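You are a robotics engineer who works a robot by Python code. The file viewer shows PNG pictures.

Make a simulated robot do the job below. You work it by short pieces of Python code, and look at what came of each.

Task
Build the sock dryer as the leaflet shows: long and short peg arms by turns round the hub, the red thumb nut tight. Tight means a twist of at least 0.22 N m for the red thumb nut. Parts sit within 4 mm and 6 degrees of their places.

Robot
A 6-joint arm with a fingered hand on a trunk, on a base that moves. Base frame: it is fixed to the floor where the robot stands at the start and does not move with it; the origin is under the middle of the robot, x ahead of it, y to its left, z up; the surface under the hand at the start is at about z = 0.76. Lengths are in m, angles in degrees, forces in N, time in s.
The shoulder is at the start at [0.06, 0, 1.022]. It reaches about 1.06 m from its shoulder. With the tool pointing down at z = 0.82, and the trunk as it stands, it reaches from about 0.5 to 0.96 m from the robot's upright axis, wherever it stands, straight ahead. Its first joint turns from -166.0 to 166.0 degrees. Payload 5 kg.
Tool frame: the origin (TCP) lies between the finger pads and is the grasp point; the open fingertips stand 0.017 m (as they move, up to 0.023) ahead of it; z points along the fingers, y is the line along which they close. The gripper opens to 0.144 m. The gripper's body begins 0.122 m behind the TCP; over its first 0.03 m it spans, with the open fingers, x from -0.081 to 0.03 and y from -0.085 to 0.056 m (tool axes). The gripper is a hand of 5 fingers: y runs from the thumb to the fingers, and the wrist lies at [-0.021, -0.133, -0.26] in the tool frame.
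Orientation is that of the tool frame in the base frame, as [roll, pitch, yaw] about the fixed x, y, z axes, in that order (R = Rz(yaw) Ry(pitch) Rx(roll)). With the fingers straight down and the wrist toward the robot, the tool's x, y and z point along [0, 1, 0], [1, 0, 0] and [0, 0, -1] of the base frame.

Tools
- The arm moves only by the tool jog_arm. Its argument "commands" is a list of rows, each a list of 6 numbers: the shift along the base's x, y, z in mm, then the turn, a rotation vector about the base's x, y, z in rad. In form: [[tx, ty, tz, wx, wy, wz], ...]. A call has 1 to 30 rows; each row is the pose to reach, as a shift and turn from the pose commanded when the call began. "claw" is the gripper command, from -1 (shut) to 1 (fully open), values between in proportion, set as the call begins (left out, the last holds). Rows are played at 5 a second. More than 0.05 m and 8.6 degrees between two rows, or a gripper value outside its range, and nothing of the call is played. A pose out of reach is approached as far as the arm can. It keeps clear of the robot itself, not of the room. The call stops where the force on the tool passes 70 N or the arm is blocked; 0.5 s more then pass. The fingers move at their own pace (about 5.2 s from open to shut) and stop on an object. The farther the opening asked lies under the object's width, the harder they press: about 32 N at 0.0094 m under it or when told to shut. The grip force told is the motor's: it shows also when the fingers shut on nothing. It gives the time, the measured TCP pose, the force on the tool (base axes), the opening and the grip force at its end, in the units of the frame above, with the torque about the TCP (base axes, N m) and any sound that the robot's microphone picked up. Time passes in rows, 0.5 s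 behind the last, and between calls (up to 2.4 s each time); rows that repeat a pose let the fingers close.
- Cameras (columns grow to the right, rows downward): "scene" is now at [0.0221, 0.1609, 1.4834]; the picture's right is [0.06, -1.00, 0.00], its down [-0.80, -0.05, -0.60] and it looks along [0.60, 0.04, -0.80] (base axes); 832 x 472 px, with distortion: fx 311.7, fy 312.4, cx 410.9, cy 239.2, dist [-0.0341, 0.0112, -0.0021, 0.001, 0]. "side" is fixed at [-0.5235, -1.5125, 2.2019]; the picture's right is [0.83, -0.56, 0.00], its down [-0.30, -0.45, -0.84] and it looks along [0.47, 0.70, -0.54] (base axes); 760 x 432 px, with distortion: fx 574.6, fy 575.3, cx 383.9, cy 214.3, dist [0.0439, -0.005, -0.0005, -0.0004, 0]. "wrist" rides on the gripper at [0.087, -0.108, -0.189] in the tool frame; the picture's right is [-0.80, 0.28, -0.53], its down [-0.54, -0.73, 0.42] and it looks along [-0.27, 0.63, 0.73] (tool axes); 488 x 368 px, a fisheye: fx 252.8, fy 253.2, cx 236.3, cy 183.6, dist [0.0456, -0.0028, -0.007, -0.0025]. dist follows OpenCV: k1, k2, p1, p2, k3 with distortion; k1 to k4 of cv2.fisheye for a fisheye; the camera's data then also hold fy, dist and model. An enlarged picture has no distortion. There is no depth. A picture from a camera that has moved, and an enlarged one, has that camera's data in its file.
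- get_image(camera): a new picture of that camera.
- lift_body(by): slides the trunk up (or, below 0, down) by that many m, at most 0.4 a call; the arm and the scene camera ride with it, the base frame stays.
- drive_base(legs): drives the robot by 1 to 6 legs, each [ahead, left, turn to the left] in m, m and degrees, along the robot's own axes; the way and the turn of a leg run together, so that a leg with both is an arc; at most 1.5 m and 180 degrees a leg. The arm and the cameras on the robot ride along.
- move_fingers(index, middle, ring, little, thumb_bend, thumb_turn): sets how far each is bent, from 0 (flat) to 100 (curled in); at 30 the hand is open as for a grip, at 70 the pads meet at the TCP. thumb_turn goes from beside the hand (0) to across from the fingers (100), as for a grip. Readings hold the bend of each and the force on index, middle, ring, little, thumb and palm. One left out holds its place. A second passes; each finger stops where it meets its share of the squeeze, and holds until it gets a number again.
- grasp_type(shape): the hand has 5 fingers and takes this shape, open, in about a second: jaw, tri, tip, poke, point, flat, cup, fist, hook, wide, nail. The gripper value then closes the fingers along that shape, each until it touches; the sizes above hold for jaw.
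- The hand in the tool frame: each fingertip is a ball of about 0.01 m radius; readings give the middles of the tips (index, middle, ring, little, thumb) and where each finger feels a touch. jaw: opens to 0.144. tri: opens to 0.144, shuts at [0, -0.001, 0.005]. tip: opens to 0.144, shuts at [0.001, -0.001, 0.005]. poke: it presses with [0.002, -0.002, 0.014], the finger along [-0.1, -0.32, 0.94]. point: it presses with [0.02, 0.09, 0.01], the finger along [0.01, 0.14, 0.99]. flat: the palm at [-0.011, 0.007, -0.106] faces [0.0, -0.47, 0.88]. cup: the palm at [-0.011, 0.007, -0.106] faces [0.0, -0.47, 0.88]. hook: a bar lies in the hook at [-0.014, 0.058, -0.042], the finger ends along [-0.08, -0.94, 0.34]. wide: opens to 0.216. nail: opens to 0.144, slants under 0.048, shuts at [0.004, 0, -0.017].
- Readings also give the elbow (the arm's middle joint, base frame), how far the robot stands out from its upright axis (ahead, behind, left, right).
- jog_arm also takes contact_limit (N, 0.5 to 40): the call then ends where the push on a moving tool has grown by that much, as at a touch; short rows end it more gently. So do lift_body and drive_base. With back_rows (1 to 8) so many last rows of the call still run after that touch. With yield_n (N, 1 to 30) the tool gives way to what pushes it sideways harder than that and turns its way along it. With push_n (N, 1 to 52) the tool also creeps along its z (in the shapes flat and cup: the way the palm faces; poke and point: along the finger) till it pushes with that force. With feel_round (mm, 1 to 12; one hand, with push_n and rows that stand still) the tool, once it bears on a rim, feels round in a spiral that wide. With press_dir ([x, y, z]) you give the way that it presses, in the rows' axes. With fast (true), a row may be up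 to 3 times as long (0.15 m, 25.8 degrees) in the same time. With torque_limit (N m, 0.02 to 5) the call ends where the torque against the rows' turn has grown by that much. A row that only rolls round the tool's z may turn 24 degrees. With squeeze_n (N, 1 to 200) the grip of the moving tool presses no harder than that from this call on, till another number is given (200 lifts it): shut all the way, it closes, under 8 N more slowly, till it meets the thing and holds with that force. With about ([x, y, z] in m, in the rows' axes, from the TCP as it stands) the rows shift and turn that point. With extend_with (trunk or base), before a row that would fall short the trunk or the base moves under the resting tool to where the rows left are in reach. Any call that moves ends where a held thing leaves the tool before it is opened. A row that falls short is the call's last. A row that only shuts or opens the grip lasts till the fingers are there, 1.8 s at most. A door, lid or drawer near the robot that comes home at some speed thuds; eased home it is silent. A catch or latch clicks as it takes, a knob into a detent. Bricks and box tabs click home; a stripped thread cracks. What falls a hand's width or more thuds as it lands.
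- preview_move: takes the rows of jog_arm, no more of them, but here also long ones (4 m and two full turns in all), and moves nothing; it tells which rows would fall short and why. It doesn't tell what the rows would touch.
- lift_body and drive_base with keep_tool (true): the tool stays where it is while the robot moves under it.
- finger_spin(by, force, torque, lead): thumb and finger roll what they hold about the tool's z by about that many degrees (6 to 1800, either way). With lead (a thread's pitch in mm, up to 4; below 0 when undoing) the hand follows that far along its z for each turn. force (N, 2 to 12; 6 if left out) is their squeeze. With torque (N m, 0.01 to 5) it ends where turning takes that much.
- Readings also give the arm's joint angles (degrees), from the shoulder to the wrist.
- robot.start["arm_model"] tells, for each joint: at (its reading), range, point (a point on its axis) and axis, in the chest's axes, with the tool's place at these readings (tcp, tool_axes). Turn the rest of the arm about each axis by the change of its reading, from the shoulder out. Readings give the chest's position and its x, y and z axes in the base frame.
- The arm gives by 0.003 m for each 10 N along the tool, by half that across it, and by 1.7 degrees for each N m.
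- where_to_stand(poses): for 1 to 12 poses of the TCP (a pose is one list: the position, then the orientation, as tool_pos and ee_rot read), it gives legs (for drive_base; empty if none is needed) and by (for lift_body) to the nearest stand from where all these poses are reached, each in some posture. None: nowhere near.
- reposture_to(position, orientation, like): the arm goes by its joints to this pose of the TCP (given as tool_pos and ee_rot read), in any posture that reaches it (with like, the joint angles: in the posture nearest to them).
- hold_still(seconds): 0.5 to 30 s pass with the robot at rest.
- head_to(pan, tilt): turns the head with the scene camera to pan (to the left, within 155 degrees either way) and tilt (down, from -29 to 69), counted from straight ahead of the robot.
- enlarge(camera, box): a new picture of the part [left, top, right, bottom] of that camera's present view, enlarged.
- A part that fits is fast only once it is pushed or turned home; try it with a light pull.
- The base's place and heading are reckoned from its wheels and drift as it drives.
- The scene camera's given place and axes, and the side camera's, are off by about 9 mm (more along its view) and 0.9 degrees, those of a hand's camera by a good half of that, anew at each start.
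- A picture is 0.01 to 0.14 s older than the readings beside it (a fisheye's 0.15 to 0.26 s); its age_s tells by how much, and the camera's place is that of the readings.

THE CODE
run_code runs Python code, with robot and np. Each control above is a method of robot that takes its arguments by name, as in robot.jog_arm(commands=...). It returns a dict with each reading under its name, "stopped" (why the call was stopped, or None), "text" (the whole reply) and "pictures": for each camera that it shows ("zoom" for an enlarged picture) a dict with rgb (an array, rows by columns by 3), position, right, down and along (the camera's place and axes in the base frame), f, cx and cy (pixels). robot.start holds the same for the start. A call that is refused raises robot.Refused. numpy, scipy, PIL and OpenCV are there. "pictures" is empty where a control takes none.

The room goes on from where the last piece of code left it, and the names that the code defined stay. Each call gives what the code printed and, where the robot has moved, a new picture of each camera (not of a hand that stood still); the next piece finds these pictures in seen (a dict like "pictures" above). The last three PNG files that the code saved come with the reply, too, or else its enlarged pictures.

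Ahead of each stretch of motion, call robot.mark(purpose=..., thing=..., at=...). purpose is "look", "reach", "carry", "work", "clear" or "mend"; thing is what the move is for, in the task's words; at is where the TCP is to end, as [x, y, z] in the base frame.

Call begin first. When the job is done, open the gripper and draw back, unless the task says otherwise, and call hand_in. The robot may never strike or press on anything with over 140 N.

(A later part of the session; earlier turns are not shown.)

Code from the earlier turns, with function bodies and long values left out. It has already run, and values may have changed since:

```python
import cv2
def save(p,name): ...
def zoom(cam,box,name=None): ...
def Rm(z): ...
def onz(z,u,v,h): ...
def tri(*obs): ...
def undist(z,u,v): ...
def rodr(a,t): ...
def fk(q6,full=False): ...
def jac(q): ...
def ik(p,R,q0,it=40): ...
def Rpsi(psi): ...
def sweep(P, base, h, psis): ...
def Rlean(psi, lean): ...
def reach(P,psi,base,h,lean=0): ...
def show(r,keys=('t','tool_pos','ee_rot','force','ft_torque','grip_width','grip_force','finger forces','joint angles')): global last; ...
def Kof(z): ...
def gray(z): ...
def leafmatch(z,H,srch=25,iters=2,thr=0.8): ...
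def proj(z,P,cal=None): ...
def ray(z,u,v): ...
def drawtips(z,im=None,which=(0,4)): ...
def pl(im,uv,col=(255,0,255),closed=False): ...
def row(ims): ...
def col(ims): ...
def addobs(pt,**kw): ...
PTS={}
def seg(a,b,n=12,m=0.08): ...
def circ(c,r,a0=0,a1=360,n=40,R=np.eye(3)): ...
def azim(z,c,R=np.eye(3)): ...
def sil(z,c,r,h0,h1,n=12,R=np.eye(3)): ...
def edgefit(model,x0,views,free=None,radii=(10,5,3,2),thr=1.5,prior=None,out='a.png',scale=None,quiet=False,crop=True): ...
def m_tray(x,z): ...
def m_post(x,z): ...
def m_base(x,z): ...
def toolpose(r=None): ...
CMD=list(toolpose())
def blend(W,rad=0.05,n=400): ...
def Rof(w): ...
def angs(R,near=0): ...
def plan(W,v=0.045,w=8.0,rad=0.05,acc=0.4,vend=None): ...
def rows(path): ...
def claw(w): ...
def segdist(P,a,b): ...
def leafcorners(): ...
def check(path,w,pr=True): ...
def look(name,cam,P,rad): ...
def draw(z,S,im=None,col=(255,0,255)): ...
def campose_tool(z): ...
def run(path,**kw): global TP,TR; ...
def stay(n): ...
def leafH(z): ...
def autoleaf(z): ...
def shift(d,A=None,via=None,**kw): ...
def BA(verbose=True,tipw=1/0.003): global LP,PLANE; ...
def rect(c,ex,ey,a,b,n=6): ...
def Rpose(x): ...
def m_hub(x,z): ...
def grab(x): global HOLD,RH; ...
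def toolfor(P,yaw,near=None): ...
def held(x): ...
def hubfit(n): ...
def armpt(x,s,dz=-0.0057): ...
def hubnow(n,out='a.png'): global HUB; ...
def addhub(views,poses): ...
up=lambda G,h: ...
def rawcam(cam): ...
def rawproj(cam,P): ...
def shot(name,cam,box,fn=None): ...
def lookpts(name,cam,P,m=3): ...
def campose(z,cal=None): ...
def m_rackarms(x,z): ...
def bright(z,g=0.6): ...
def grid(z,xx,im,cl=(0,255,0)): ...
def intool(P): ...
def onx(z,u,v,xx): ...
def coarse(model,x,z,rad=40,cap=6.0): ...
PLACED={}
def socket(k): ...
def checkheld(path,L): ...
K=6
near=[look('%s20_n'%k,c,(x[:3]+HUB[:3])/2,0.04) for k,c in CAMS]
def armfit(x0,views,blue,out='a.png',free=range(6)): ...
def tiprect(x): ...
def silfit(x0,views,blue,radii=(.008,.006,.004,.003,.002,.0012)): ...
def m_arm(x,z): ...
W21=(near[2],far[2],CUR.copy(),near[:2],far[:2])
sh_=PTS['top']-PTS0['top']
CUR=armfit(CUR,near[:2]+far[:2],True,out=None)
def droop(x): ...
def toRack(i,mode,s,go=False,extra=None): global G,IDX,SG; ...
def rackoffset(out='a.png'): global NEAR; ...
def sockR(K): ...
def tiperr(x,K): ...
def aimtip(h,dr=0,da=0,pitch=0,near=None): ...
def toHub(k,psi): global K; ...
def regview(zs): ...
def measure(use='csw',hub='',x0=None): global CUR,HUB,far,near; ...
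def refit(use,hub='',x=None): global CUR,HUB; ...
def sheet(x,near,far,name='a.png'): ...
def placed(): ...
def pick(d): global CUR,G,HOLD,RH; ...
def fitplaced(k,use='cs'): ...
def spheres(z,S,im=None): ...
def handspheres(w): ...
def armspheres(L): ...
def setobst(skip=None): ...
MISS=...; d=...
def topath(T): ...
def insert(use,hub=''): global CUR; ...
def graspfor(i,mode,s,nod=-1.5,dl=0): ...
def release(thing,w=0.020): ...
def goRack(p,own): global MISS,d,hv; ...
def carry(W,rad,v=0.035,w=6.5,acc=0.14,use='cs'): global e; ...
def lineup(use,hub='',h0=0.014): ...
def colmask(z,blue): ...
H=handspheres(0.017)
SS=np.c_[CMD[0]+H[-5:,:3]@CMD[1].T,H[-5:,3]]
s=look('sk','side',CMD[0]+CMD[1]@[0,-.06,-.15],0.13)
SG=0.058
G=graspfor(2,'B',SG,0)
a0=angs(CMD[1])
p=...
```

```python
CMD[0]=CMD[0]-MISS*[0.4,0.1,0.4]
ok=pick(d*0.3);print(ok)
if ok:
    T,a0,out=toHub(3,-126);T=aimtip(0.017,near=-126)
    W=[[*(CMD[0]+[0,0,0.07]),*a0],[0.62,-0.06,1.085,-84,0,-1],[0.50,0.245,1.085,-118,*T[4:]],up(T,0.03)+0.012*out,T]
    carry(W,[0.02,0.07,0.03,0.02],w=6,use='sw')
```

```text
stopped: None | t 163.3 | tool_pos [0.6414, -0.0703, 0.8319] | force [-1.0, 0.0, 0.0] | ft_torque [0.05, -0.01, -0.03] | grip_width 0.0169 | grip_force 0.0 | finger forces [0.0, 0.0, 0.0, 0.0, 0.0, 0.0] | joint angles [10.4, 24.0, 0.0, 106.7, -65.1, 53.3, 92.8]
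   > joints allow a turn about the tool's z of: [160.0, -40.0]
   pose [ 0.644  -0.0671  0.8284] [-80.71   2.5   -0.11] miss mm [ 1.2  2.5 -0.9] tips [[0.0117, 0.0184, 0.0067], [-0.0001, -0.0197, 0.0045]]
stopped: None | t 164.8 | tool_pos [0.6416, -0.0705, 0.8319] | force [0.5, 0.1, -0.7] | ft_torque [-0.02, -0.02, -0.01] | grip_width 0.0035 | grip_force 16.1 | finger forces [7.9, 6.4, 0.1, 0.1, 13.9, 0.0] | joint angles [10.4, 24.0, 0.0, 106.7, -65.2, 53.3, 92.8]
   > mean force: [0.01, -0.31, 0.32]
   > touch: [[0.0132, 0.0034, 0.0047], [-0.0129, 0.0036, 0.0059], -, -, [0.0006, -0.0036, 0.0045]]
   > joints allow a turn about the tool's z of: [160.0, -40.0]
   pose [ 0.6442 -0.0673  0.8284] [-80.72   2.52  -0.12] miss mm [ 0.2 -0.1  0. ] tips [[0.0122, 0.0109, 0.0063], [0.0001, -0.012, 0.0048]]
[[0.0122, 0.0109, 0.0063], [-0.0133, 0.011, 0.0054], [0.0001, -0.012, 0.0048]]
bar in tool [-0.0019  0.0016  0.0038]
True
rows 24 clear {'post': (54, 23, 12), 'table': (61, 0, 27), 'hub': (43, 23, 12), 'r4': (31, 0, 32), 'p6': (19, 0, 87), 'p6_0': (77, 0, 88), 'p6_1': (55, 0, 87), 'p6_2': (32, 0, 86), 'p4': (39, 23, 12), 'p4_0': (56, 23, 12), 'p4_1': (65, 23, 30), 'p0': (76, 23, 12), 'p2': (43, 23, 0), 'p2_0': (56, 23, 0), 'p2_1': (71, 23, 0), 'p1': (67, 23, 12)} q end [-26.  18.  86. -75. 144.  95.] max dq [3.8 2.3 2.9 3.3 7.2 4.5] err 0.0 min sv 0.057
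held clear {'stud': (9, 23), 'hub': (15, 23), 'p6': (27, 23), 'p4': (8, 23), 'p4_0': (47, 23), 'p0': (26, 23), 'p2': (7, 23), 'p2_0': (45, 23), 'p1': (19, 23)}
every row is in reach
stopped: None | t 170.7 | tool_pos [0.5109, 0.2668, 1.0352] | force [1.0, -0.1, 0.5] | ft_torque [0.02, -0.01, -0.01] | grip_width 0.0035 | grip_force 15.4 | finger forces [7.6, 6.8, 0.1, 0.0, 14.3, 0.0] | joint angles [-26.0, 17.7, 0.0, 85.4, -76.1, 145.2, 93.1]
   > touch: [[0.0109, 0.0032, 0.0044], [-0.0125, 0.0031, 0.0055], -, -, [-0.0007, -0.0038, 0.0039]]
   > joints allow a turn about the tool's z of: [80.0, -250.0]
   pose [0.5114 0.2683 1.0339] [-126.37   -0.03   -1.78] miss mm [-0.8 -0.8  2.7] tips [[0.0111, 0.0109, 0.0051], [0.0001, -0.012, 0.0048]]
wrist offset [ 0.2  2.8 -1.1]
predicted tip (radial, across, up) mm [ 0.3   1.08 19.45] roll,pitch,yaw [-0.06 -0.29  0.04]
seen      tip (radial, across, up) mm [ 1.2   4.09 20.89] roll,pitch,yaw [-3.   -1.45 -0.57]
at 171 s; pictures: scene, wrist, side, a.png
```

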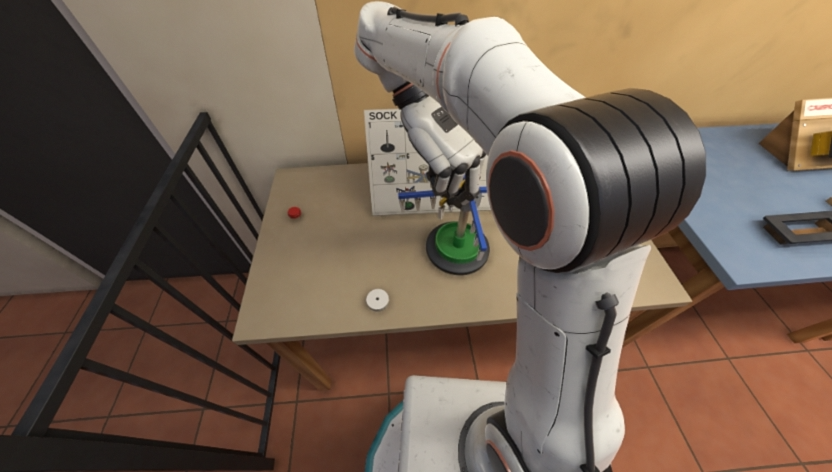

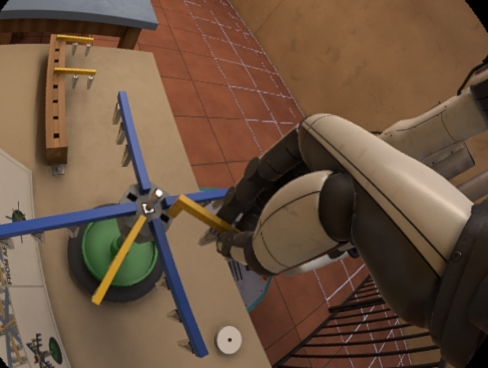

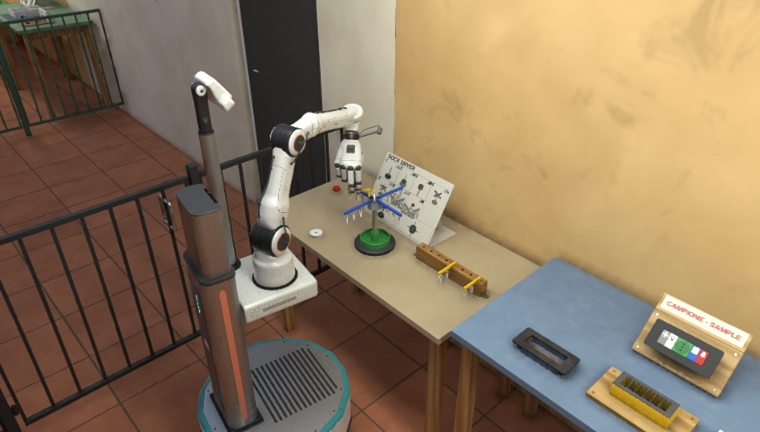

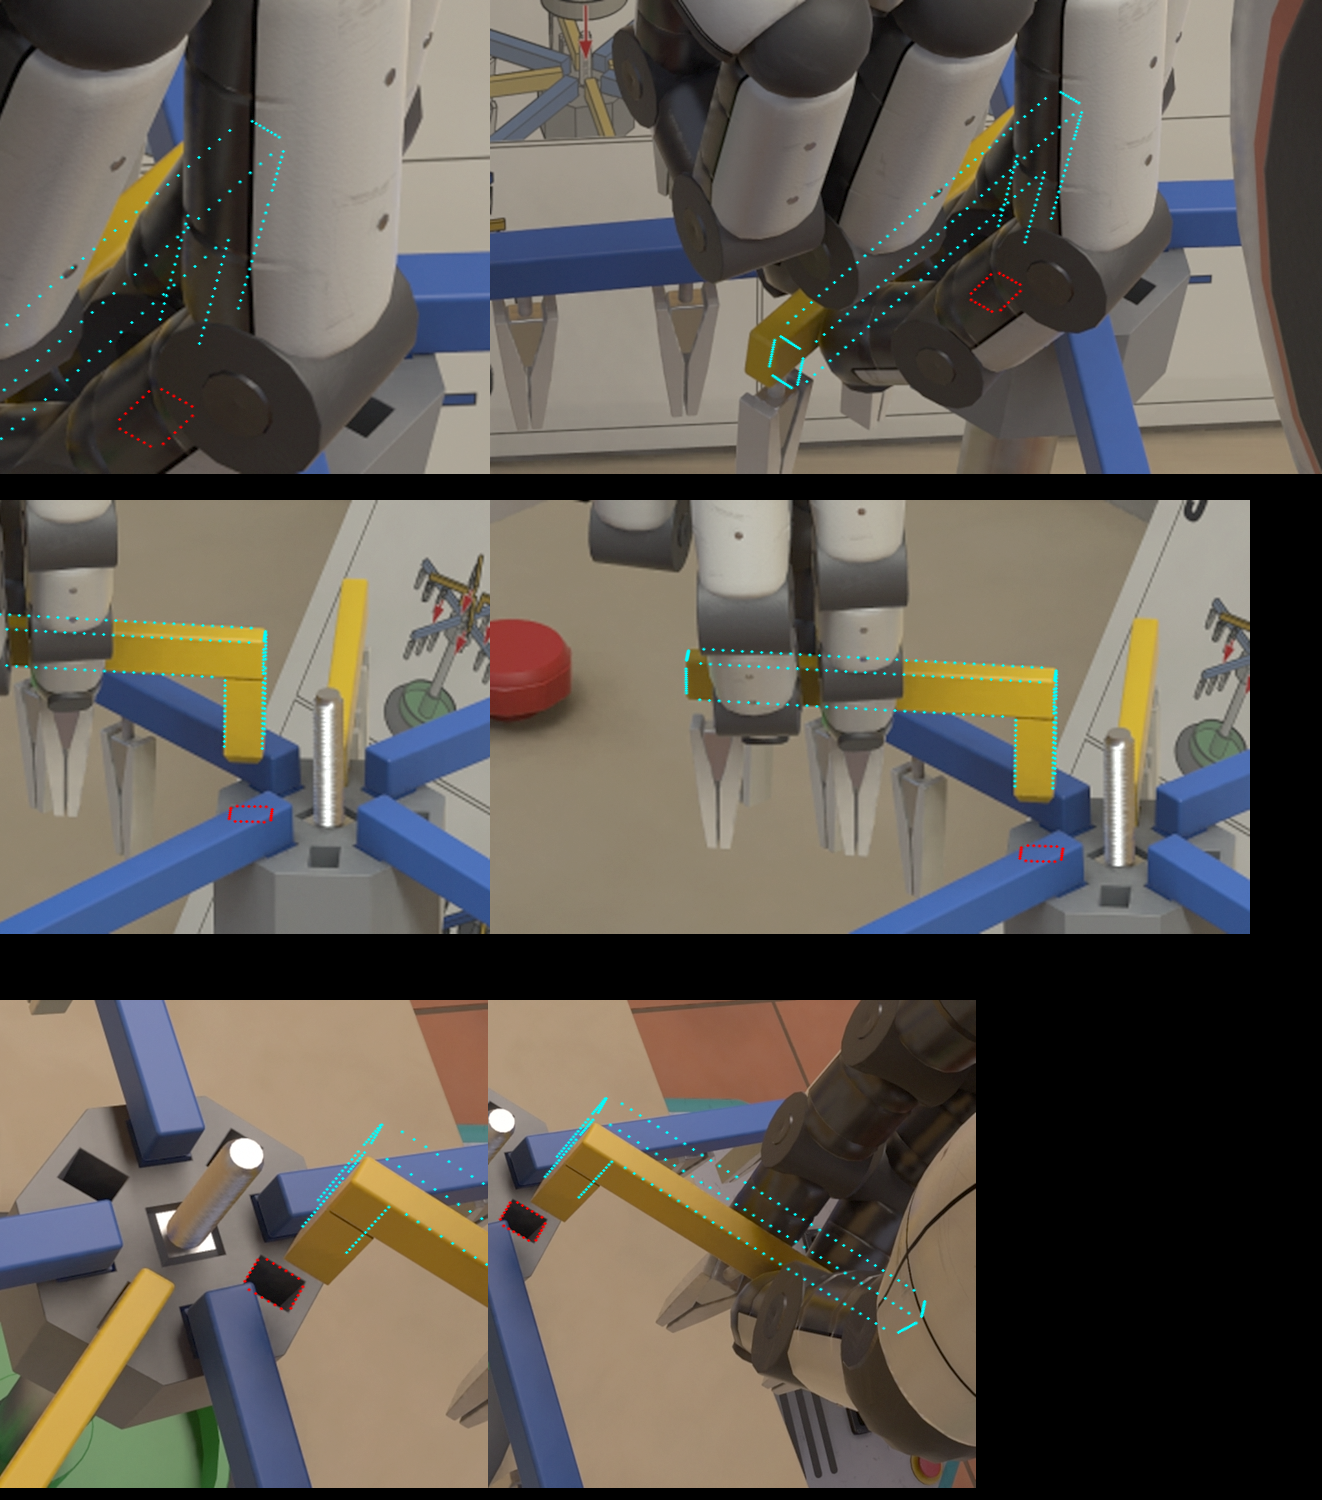

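```python
print(near[2]['rgb'][240,330],near[2]['rgb'][200,420],near[2]['rgb'][400,400])
def colmask(z,blue):
    I=cv2.GaussianBlur(z['rgb'].astype(np.float32),(0,0),1.0);R_,G_,B_=I[...,0],I[...,1],I[...,2];w=z['cam']=='wrist'
    return ((B_-R_)/(B_+R_+10)>0.14) if blue else (((G_-B_)/(G_+B_+10)>0.33)&(R_>G_)&(G_>(0.58 if w else 0.70)*R_))
x=CUR.copy();x[:3]+=sockR(K)@[0,-0.005,-0.003]
e=refit('csw','',x)
```

```text
[104  69  17] [190 143  59] [147 119  91]
wrist offset [ 0.2  2.8 -1.1]
predicted tip (radial, across, up) mm [ 1.2  -0.91 17.89] roll,pitch,yaw [-3.   -1.45 -0.57]
seen      tip (radial, across, up) mm [ 1.67 -1.97 17.74] roll,pitch,yaw [-3.73 -1.31 -0.67]
at 171 s; pictures: a.png
```

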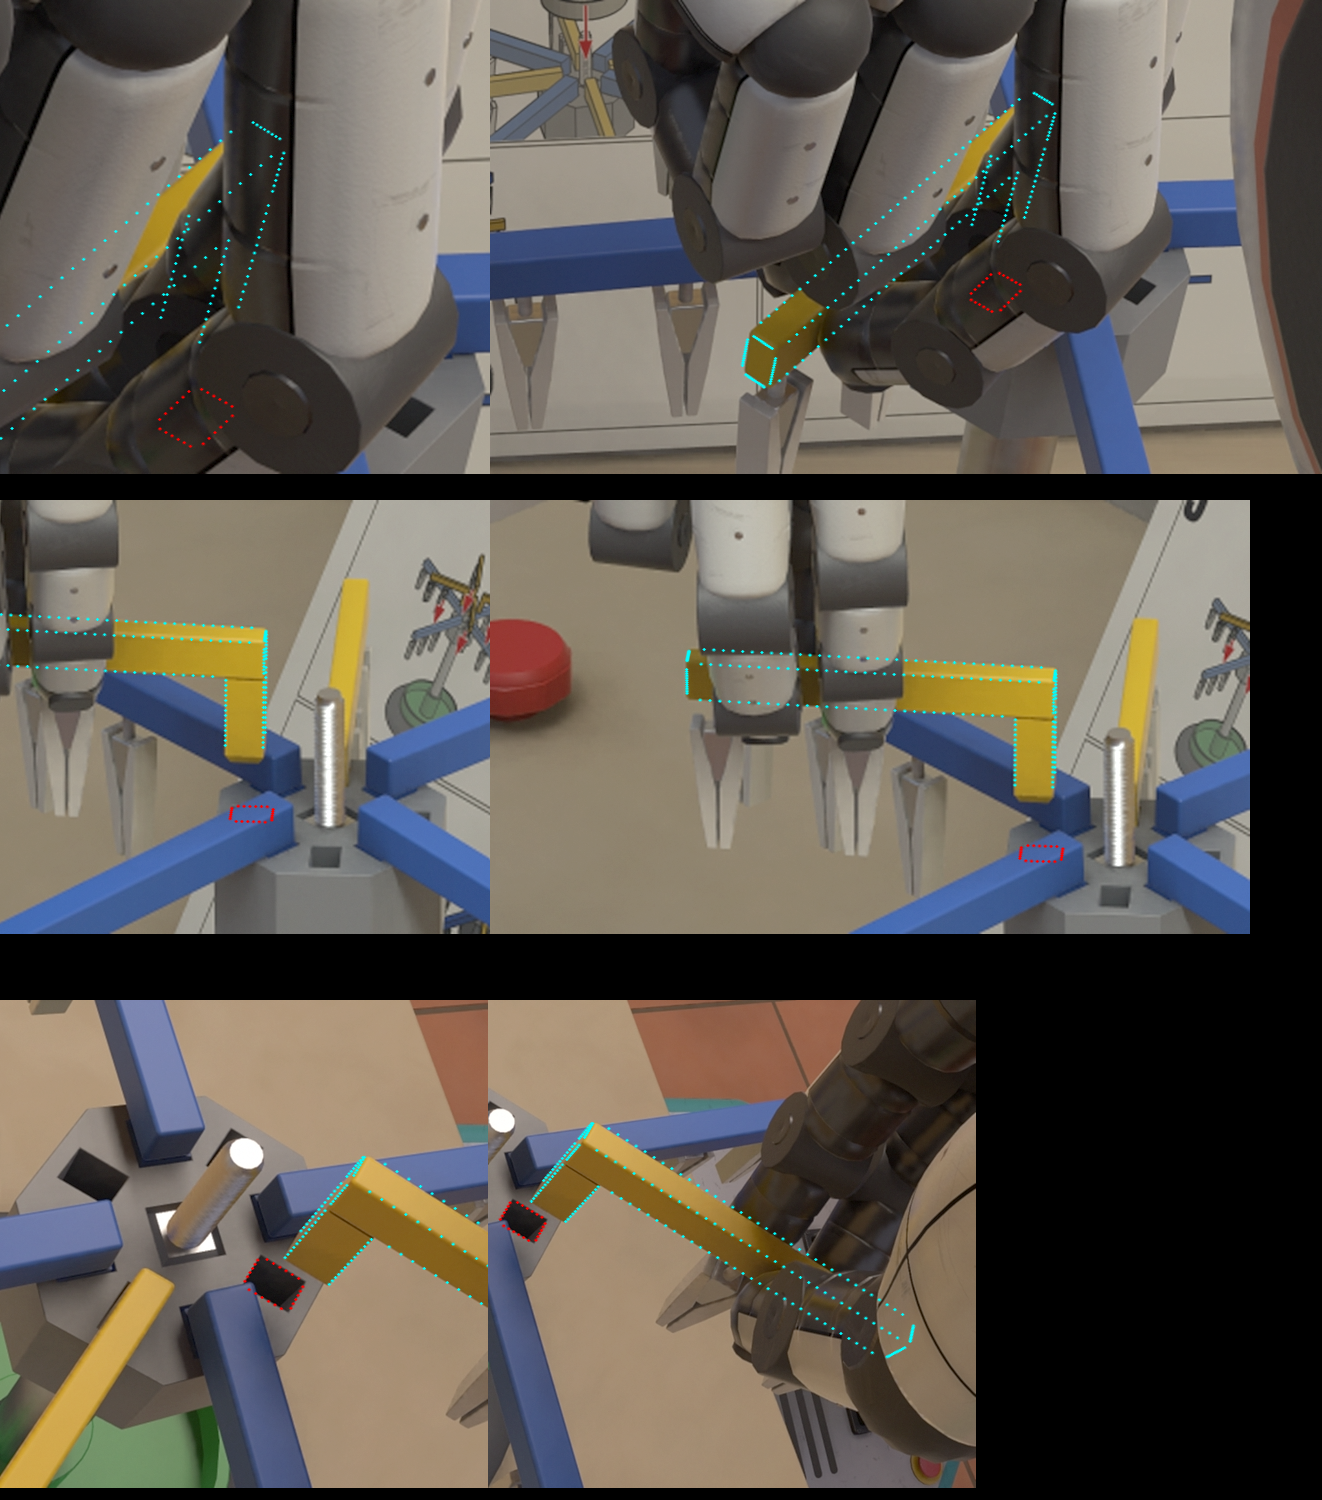

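```python
TIP=np.array([0.0338,0.0358,0.001])
def tipedges(x,z,TIP):
    c=x[:3];R=Rpose(x);w=x[7];a=0.0049;o=R.T@(campose(z)[0]-c)+[0,0,0.035];E=[];tc,tl,ch=TIP
    for nrm,hw,hl in (([0,1,0],w,a),([0,-1,0],w,a),([1,0,0],a,w),([-1,0,0],a,w)):
        nrm=np.array(nrm,float);t=np.cross([0,0,1],nrm);face=o@nrm>0.2*np.linalg.norm(o);cham=(o@nrm)*(tl-tc)>o[2]*ch
        p=nrm*(hw-ch)-[0,0,tl] if cham else nrm*hw-[0,0,tc];l=hl-ch
        s=seg(c+R@(p-t*l),c+R@(p+t*l),12,0.1);E.append(np.c_[s,np.full(12,face and x[9]>0),np.ones(12),np.tile(R@[0,0,1],(12,1))])
    return np.vstack(E)
wn,wf,xc,nr,fr=W21;xc=xc.copy();xc[:3]+=sh_;xc=armfit(xc,nr+fr,True,out=None)
wn['off']=0;xo=armfit(xc,[wn],True,out=None,free=[0,1]) if False else edgefit(m_arm,np.r_[xc[:3]+coarse(m_arm,xc,wn,15),xc[3:]],[wn],free=[0,1],radii=(4,3,2),out=None,quiet=True);wn['off']=xc[:3]-xo[:3];print(wn['off'])
TIP=edgefit(lambda t,z:tipedges(xc,z,t),TIP,nr+[wn],radii=(6,4,3,2),out='b.png',prior=[.002,.002,.0003])
_m_arm=m_arm
def m_arm(x,z): return np.vstack([_m_arm(x,z),tipedges(x,z,TIP)])
e=refit('csw','',CUR.copy());e=refit('sw','',CUR.copy())
```

```text
[-0.0002 -0.0007 -0.0003]
fit [0.0351 0.0358 0.0009] n [24, 10, 12] med 0.54 sd*1e3 [0.05 1.4  0.39]
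wrist offset [ 0.2  2.8 -1.1]
predicted tip (radial, across, up) mm [ 1.67 -1.97 17.74] roll,pitch,yaw [-3.73 -1.31 -0.67]
seen      tip (radial, across, up) mm [ 1.85 -0.41 17.43] roll,pitch,yaw [-0.38 -1.67 -0.27]
wrist offset [ 0.2  2.8 -1.1]
predicted tip (radial, across, up) mm [ 1.85 -0.41 17.43] roll,pitch,yaw [-0.38 -1.67 -0.27]
seen      tip (radial, across, up) mm [ 1.78 -0.44 17.48] roll,pitch,yaw [-0.61 -1.38 -0.79]
at 171 s; pictures: b.png, a.png
```

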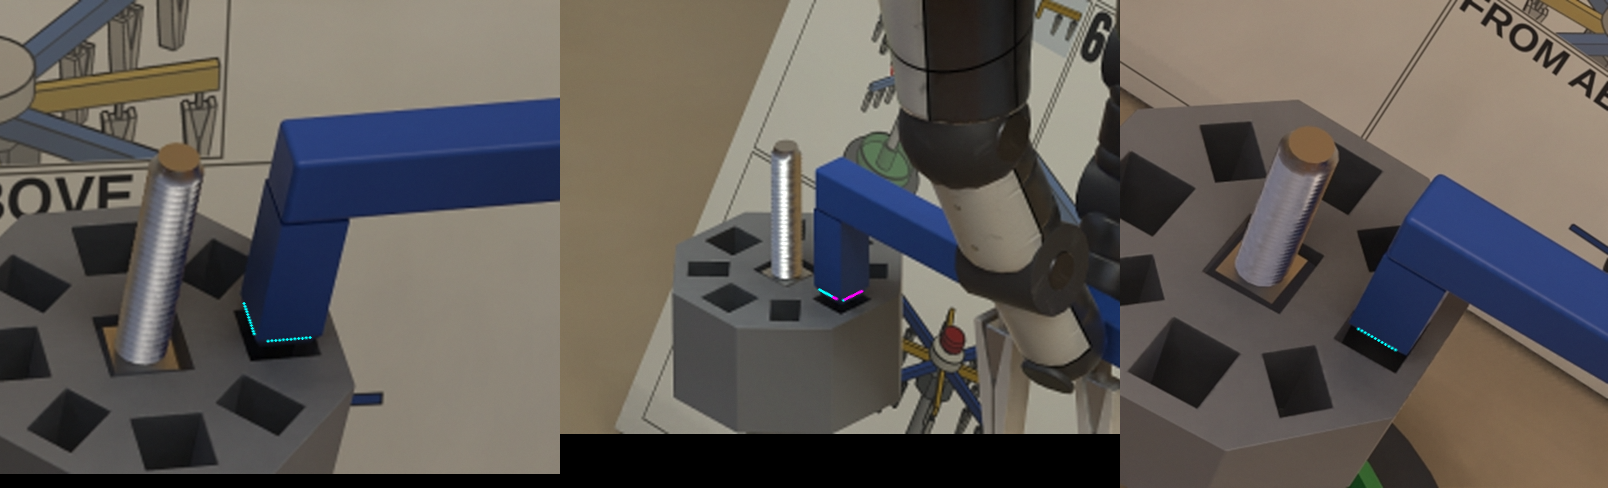

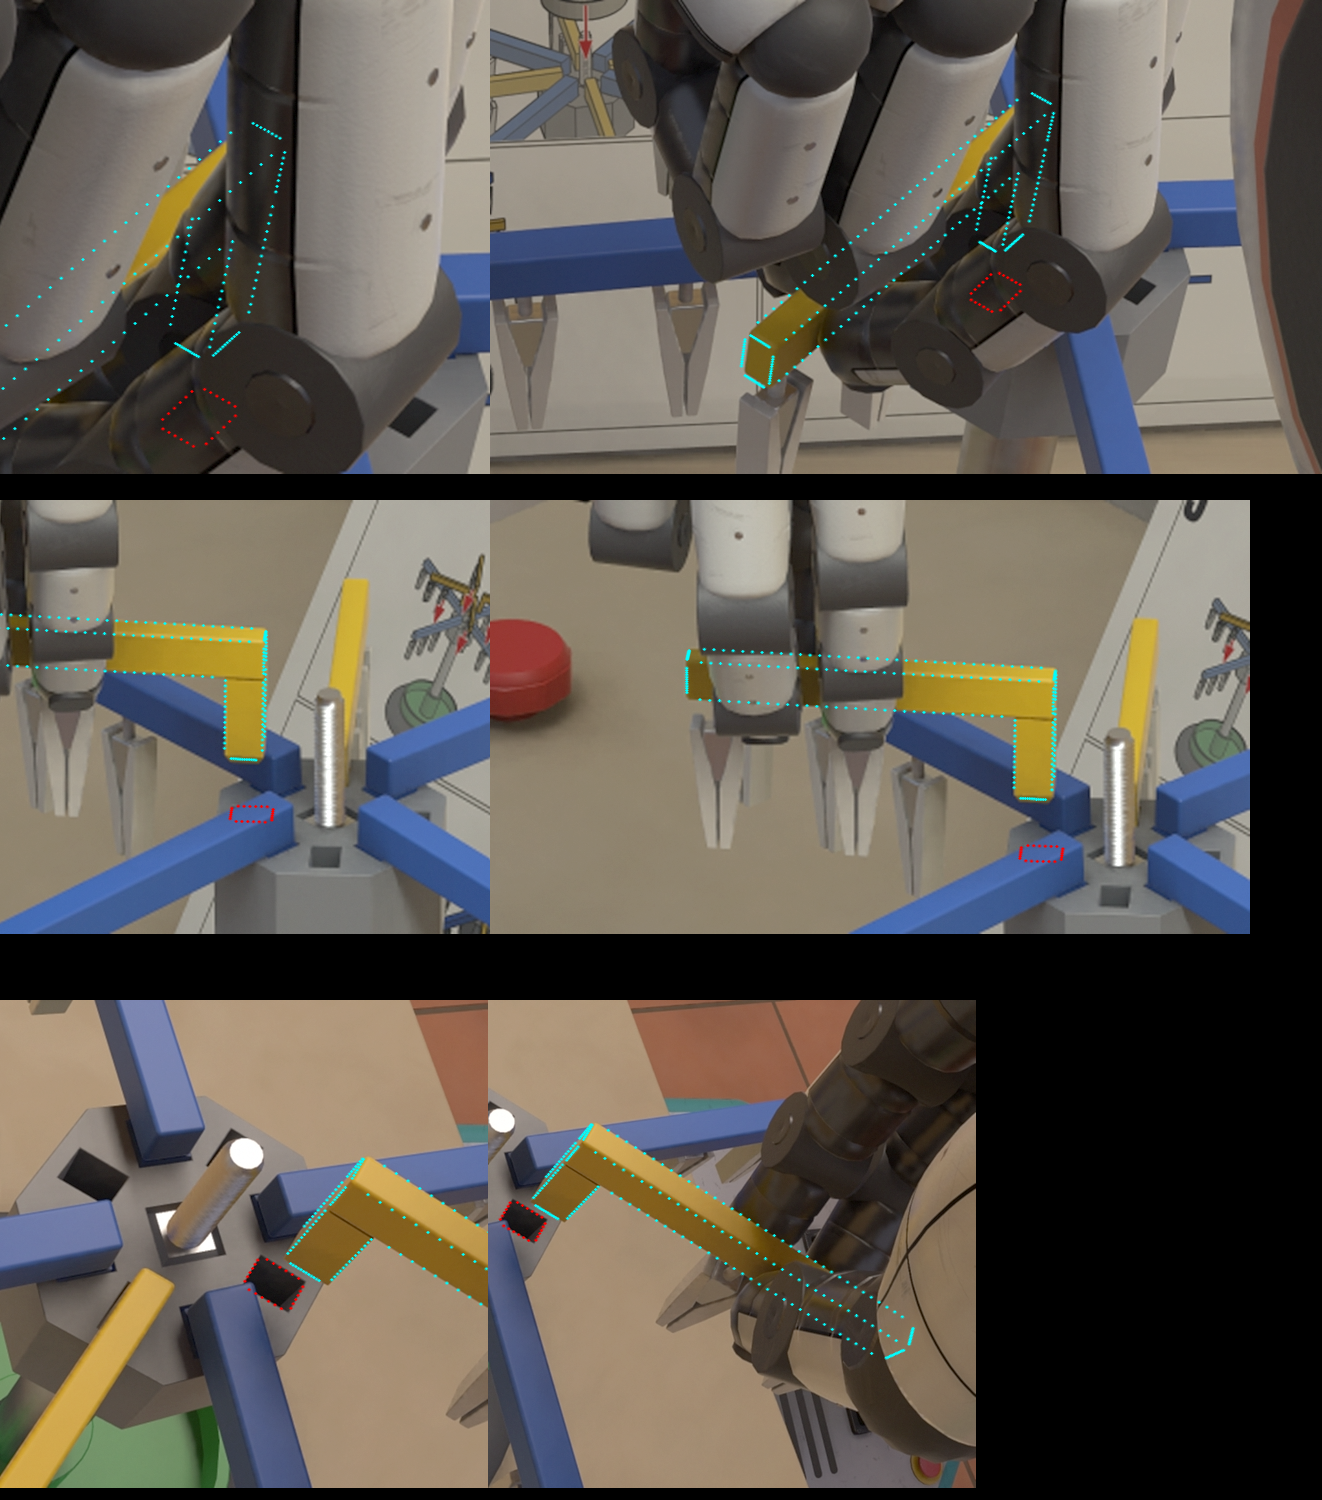

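```python
TIP=np.array([0.0351,0.0366,0.0015]);e=refit('csw','',CUR.copy())
e=lineup('csw','',e[2]-.0005)
```

```text
wrist offset [ 0.2  2.8 -1.1]
predicted tip (radial, across, up) mm [ 1.78 -0.44 17.48] roll,pitch,yaw [-0.61 -1.38 -0.79]
seen      tip (radial, across, up) mm [ 1.94 -0.23 17.21] roll,pitch,yaw [-0.18 -1.85 -0.31]
stopped: None | t 172.2 | tool_pos [0.5106, 0.2669, 1.0179] | force [-0.6, 0.3, 0.5] | ft_torque [0.02, 0.0, -0.01] | grip_width 0.0035 | grip_force 15.6 | finger forces [7.5, 6.8, 0.0, 0.1, 14.3, 0.0] | joint angles [-26.8, 17.5, 0.0, 88.2, -72.5, 139.1, 99.7]
   > touch: [[0.0107, 0.0031, 0.0051], [-0.0128, 0.0034, 0.0048], -, -, [-0.0016, -0.0041, 0.0041]]
   > joints allow a turn about the tool's z of: [80.0, -260.0]
   pose [0.5119 0.2672 1.0163] [-126.03    2.04   -2.07] miss mm [ 0.1 -0.3 -1.1] tips [[0.0111, 0.0109, 0.0051], [0.0001, -0.012, 0.0048]]
wrist offset [ 0.6  1.4 -0.5]
predicted tip (radial, across, up) mm [-0.4   0.17  1.65] roll,pitch,yaw [0.12 0.23 0.03]
seen      tip (radial, across, up) mm [-1.61  0.44  2.97] roll,pitch,yaw [-0.4   0.78 -0.34]
at 172 s; pictures: scene, wrist, side, a.png
```

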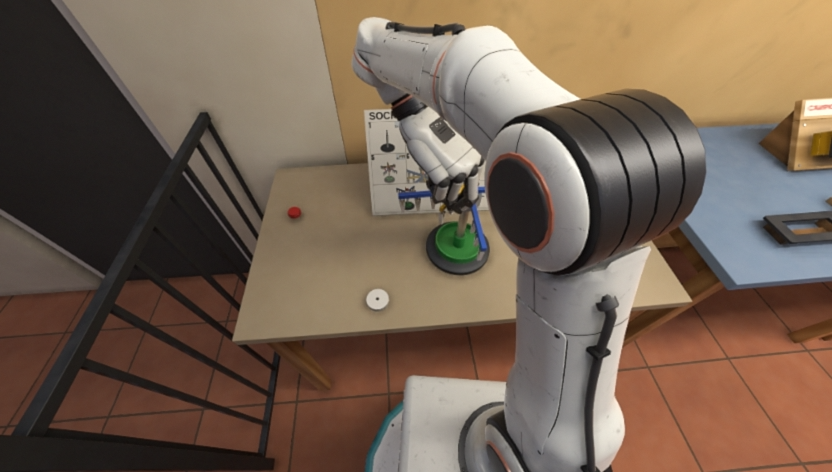

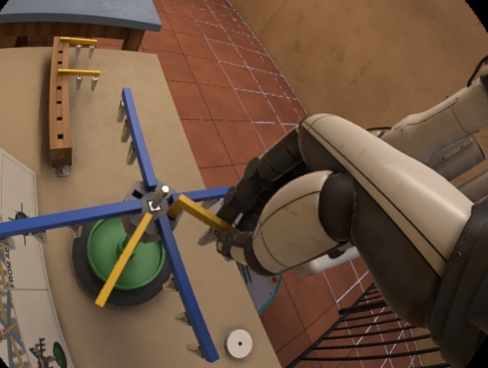

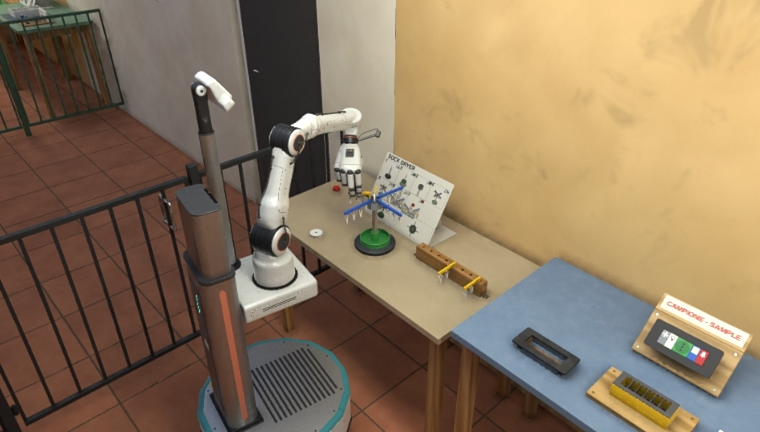

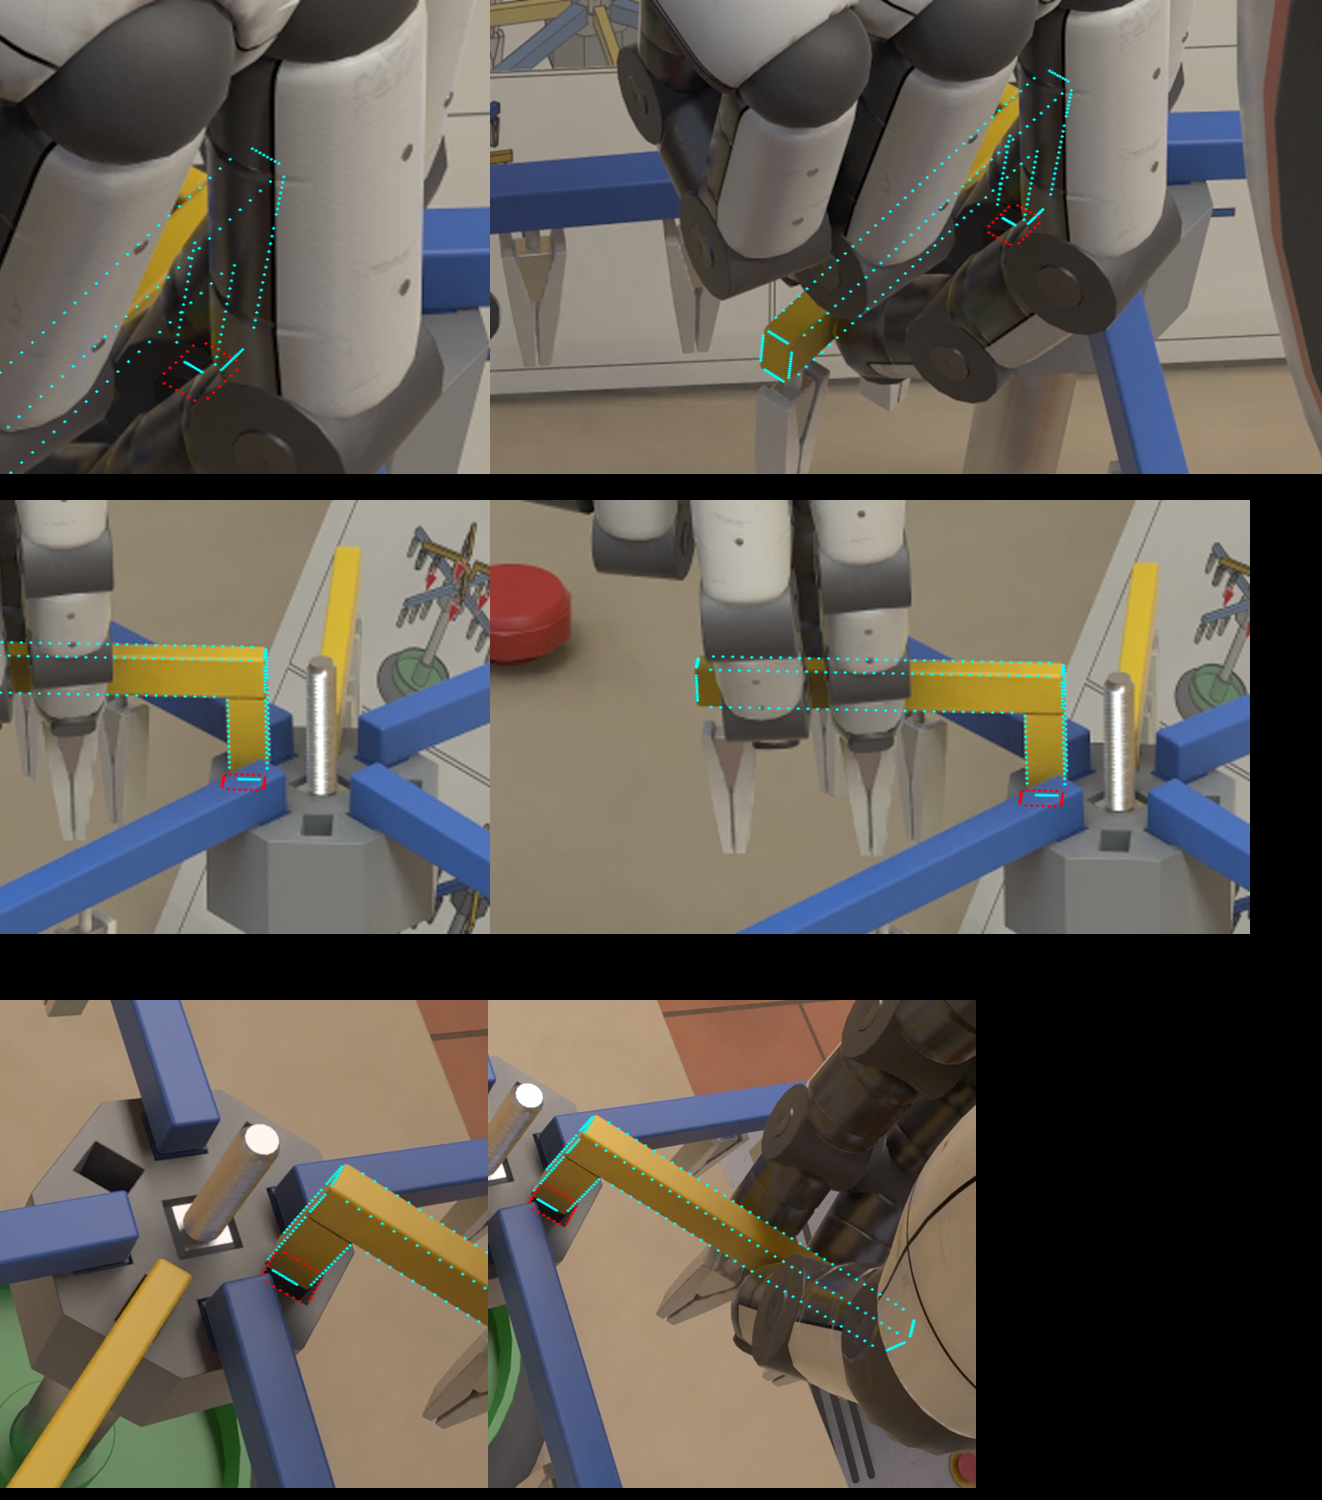

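```python
def insert(use,hub=''):
    global CUR
    r=run(plan([aimtip(0.001),aimtip(-0.0245)],v=0.004,w=1,rad=0.001),contact_limit=4)
    if not r['stopped']: CUR[9]=0
    return measure(use,hub)
e=insert('csw')
```

```text
stopped: None | t 174.3 | tool_pos [0.5098, 0.267, 0.9926] | force [-0.5, -0.2, -0.2] | ft_torque [-0.01, 0.0, 0.02] | grip_width 0.0035 | grip_force 15.6 | finger forces [7.6, 6.7, 0.1, 0.1, 14.3, 0.1] | joint angles [-26.8, 18.9, 0.0, 90.2, -68.7, 134.3, 103.7]
   > touch: [[0.0112, 0.0028, 0.0052], [-0.0128, 0.0037, 0.0055], -, -, [-0.0011, -0.0041, 0.0037]]
   > joints allow a turn about the tool's z of: [80.0, -130.0]
   pose [0.5119 0.269  0.989 ] [-125.74    1.25   -2.69] miss mm [ 0.7  0.9 -0.6] tips [[0.0111, 0.0109, 0.0051], [0.0001, -0.012, 0.0048]]
wrist offset [-0.1  0.2  0.3]
predicted tip (radial, across, up) mm [ -0.08  -0.92 -25.14] roll,pitch,yaw [ 0.23 -0.01 -0.07]
seen      tip (radial, across, up) mm [ -0.26   0.96 -24.42] roll,pitch,yaw [1.02 0.16 0.02]
at 174 s; pictures: scene, wrist, side, a.png
```

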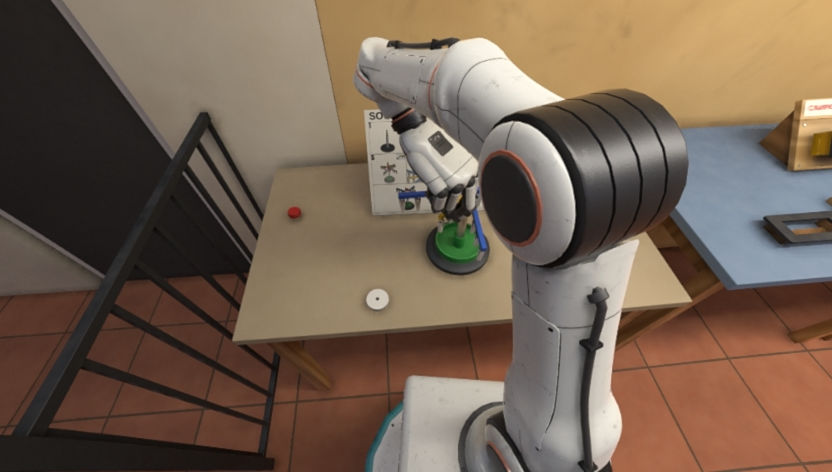

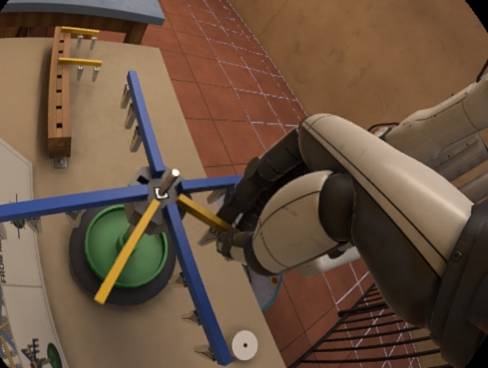

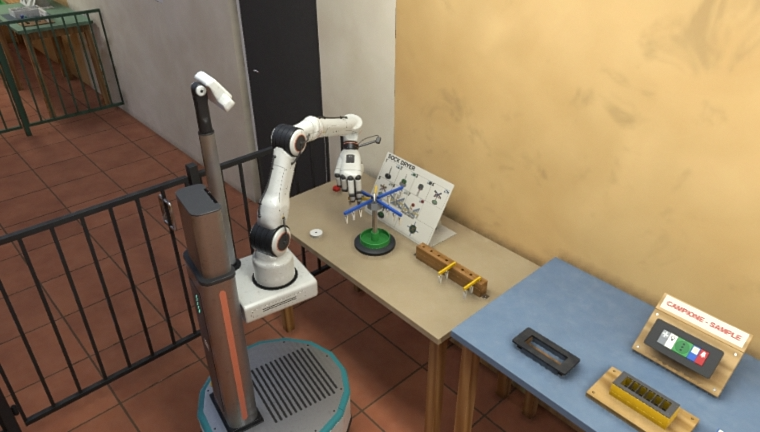

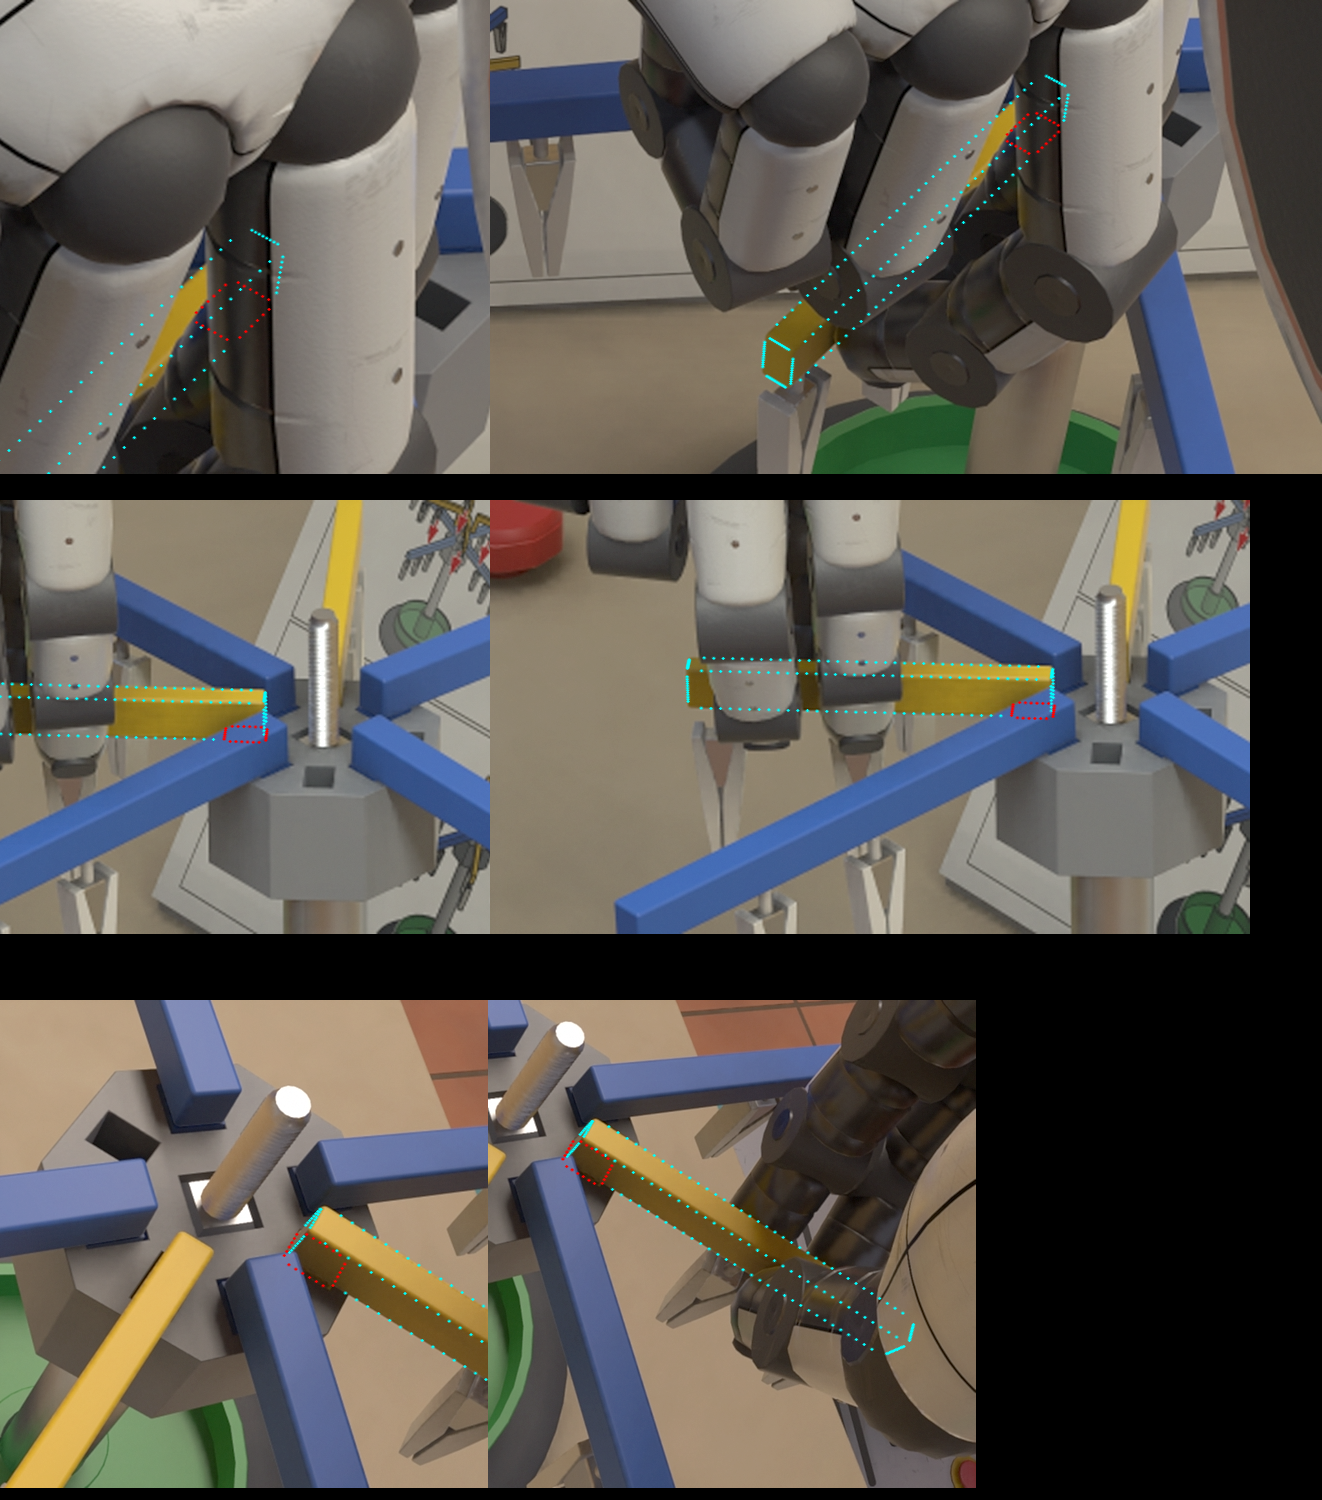

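```python
look('wcap_a','wrist',PTS['cap'],0.04)
placed();r=release('short peg arm',0.017)
IDX=7;SG=0.058;G=graspfor(7,'B',SG,-1.5);a0=angs(CMD[1]);setobst()
p=plan([[*(CMD[0]+[0,0,0.06]),*a0],[0.53,0.12,1.055,-100,1,-1.5],[0.665,-0.25,1.02,-83,2,-1.5],up(G,0.06),up(G,0.022)],v=0.04,w=7,rad=[0.025,0.06,0.09,0.03],acc=0.16)
goRack(p,'p3')
```

```text
stopped: None | t 175.8 | tool_pos [0.5098, 0.2672, 0.9923] | force [-0.2, -0.7, 0.3] | ft_torque [0.03, 0.02, 0.0] | grip_width 0.0168 | grip_force 0.0 | finger forces [0.0, 0.0, 0.1, 0.1, 0.1, 0.0] | joint angles [-26.8, 18.9, 0.0, 90.2, -68.6, 134.3, 103.7]
   > mean force: [-0.33, 0.13, 0.24]
   > joints allow a turn about the tool's z of: [80.0, -130.0]
   pose [0.5119 0.2691 0.9888] [-125.74    1.24   -2.69] miss mm [ 0.   0.1 -0.2] tips [[0.0117, 0.0184, 0.0063], [-0.0002, -0.0194, 0.0043]]
rows 24 clear {'post': (44, 4, 0), 'table': (77, 23, 0), 'hub': (27, 0, 12), 'r7': (14, 23, 0), 'p6': (55, 9, 0), 'p6_0': (75, 7, 0), 'p6_1': (72, 8, 0), 'p6_2': (67, 9, 0), 'p4': (14, 0, 14), 'p4_0': (28, 0, 14), 'p4_1': (36, 0, 30), 'p4_2': (58, 0, 30), 'p0': (69, 0, 12), 'p2': (24, 0, 1), 'p2_0': (31, 0, 0), 'p2_1': (50, 0, 1), 'p2_2': (76, 0, 1), 'p1': (60, 0, 12), 'p1_0': (76, 0, 0), 'p3': (4, 0, 0), 'p3_0': (13, 0, 0), 'p3_1': (16, 0, 27)} q end [ 29.  37.  83. -58.  49.  70.] max dq [4.6 3.9 4.6 4.1 8.9 4.8] err 0.1 min sv 0.069
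56.5 every row is in reach
stopped: None | t 181.9 | tool_pos [0.6747, -0.2784, 0.8551] | force [0.2, 0.3, 0.9] | ft_torque [-0.01, -0.05, -0.03] | grip_width 0.0168 | grip_force 0.1 | finger forces [0.0, 0.0, 0.0, 0.0, 0.1, 0.1] | joint angles [28.8, 36.4, 0.0, 83.7, -57.5, 48.6, 69.5]
   > joints allow a turn about the tool's z of: [60.0, -30.0]
   pose [ 0.6759 -0.2777  0.8508] [-80.62   2.4   -1.31] miss mm [-0.3 -0.7 -0.6] tips [[0.0117, 0.0184, 0.0063], [-0.0002, -0.0194, 0.0043]]
rack seen off by mm [ 2.4 -1.  -5.5]
hub [0.574  0.2238 0.9801] [-0.18 -0.09  8.76]
at 182 s; pictures: scene, wrist, side, a.png, b.png
```

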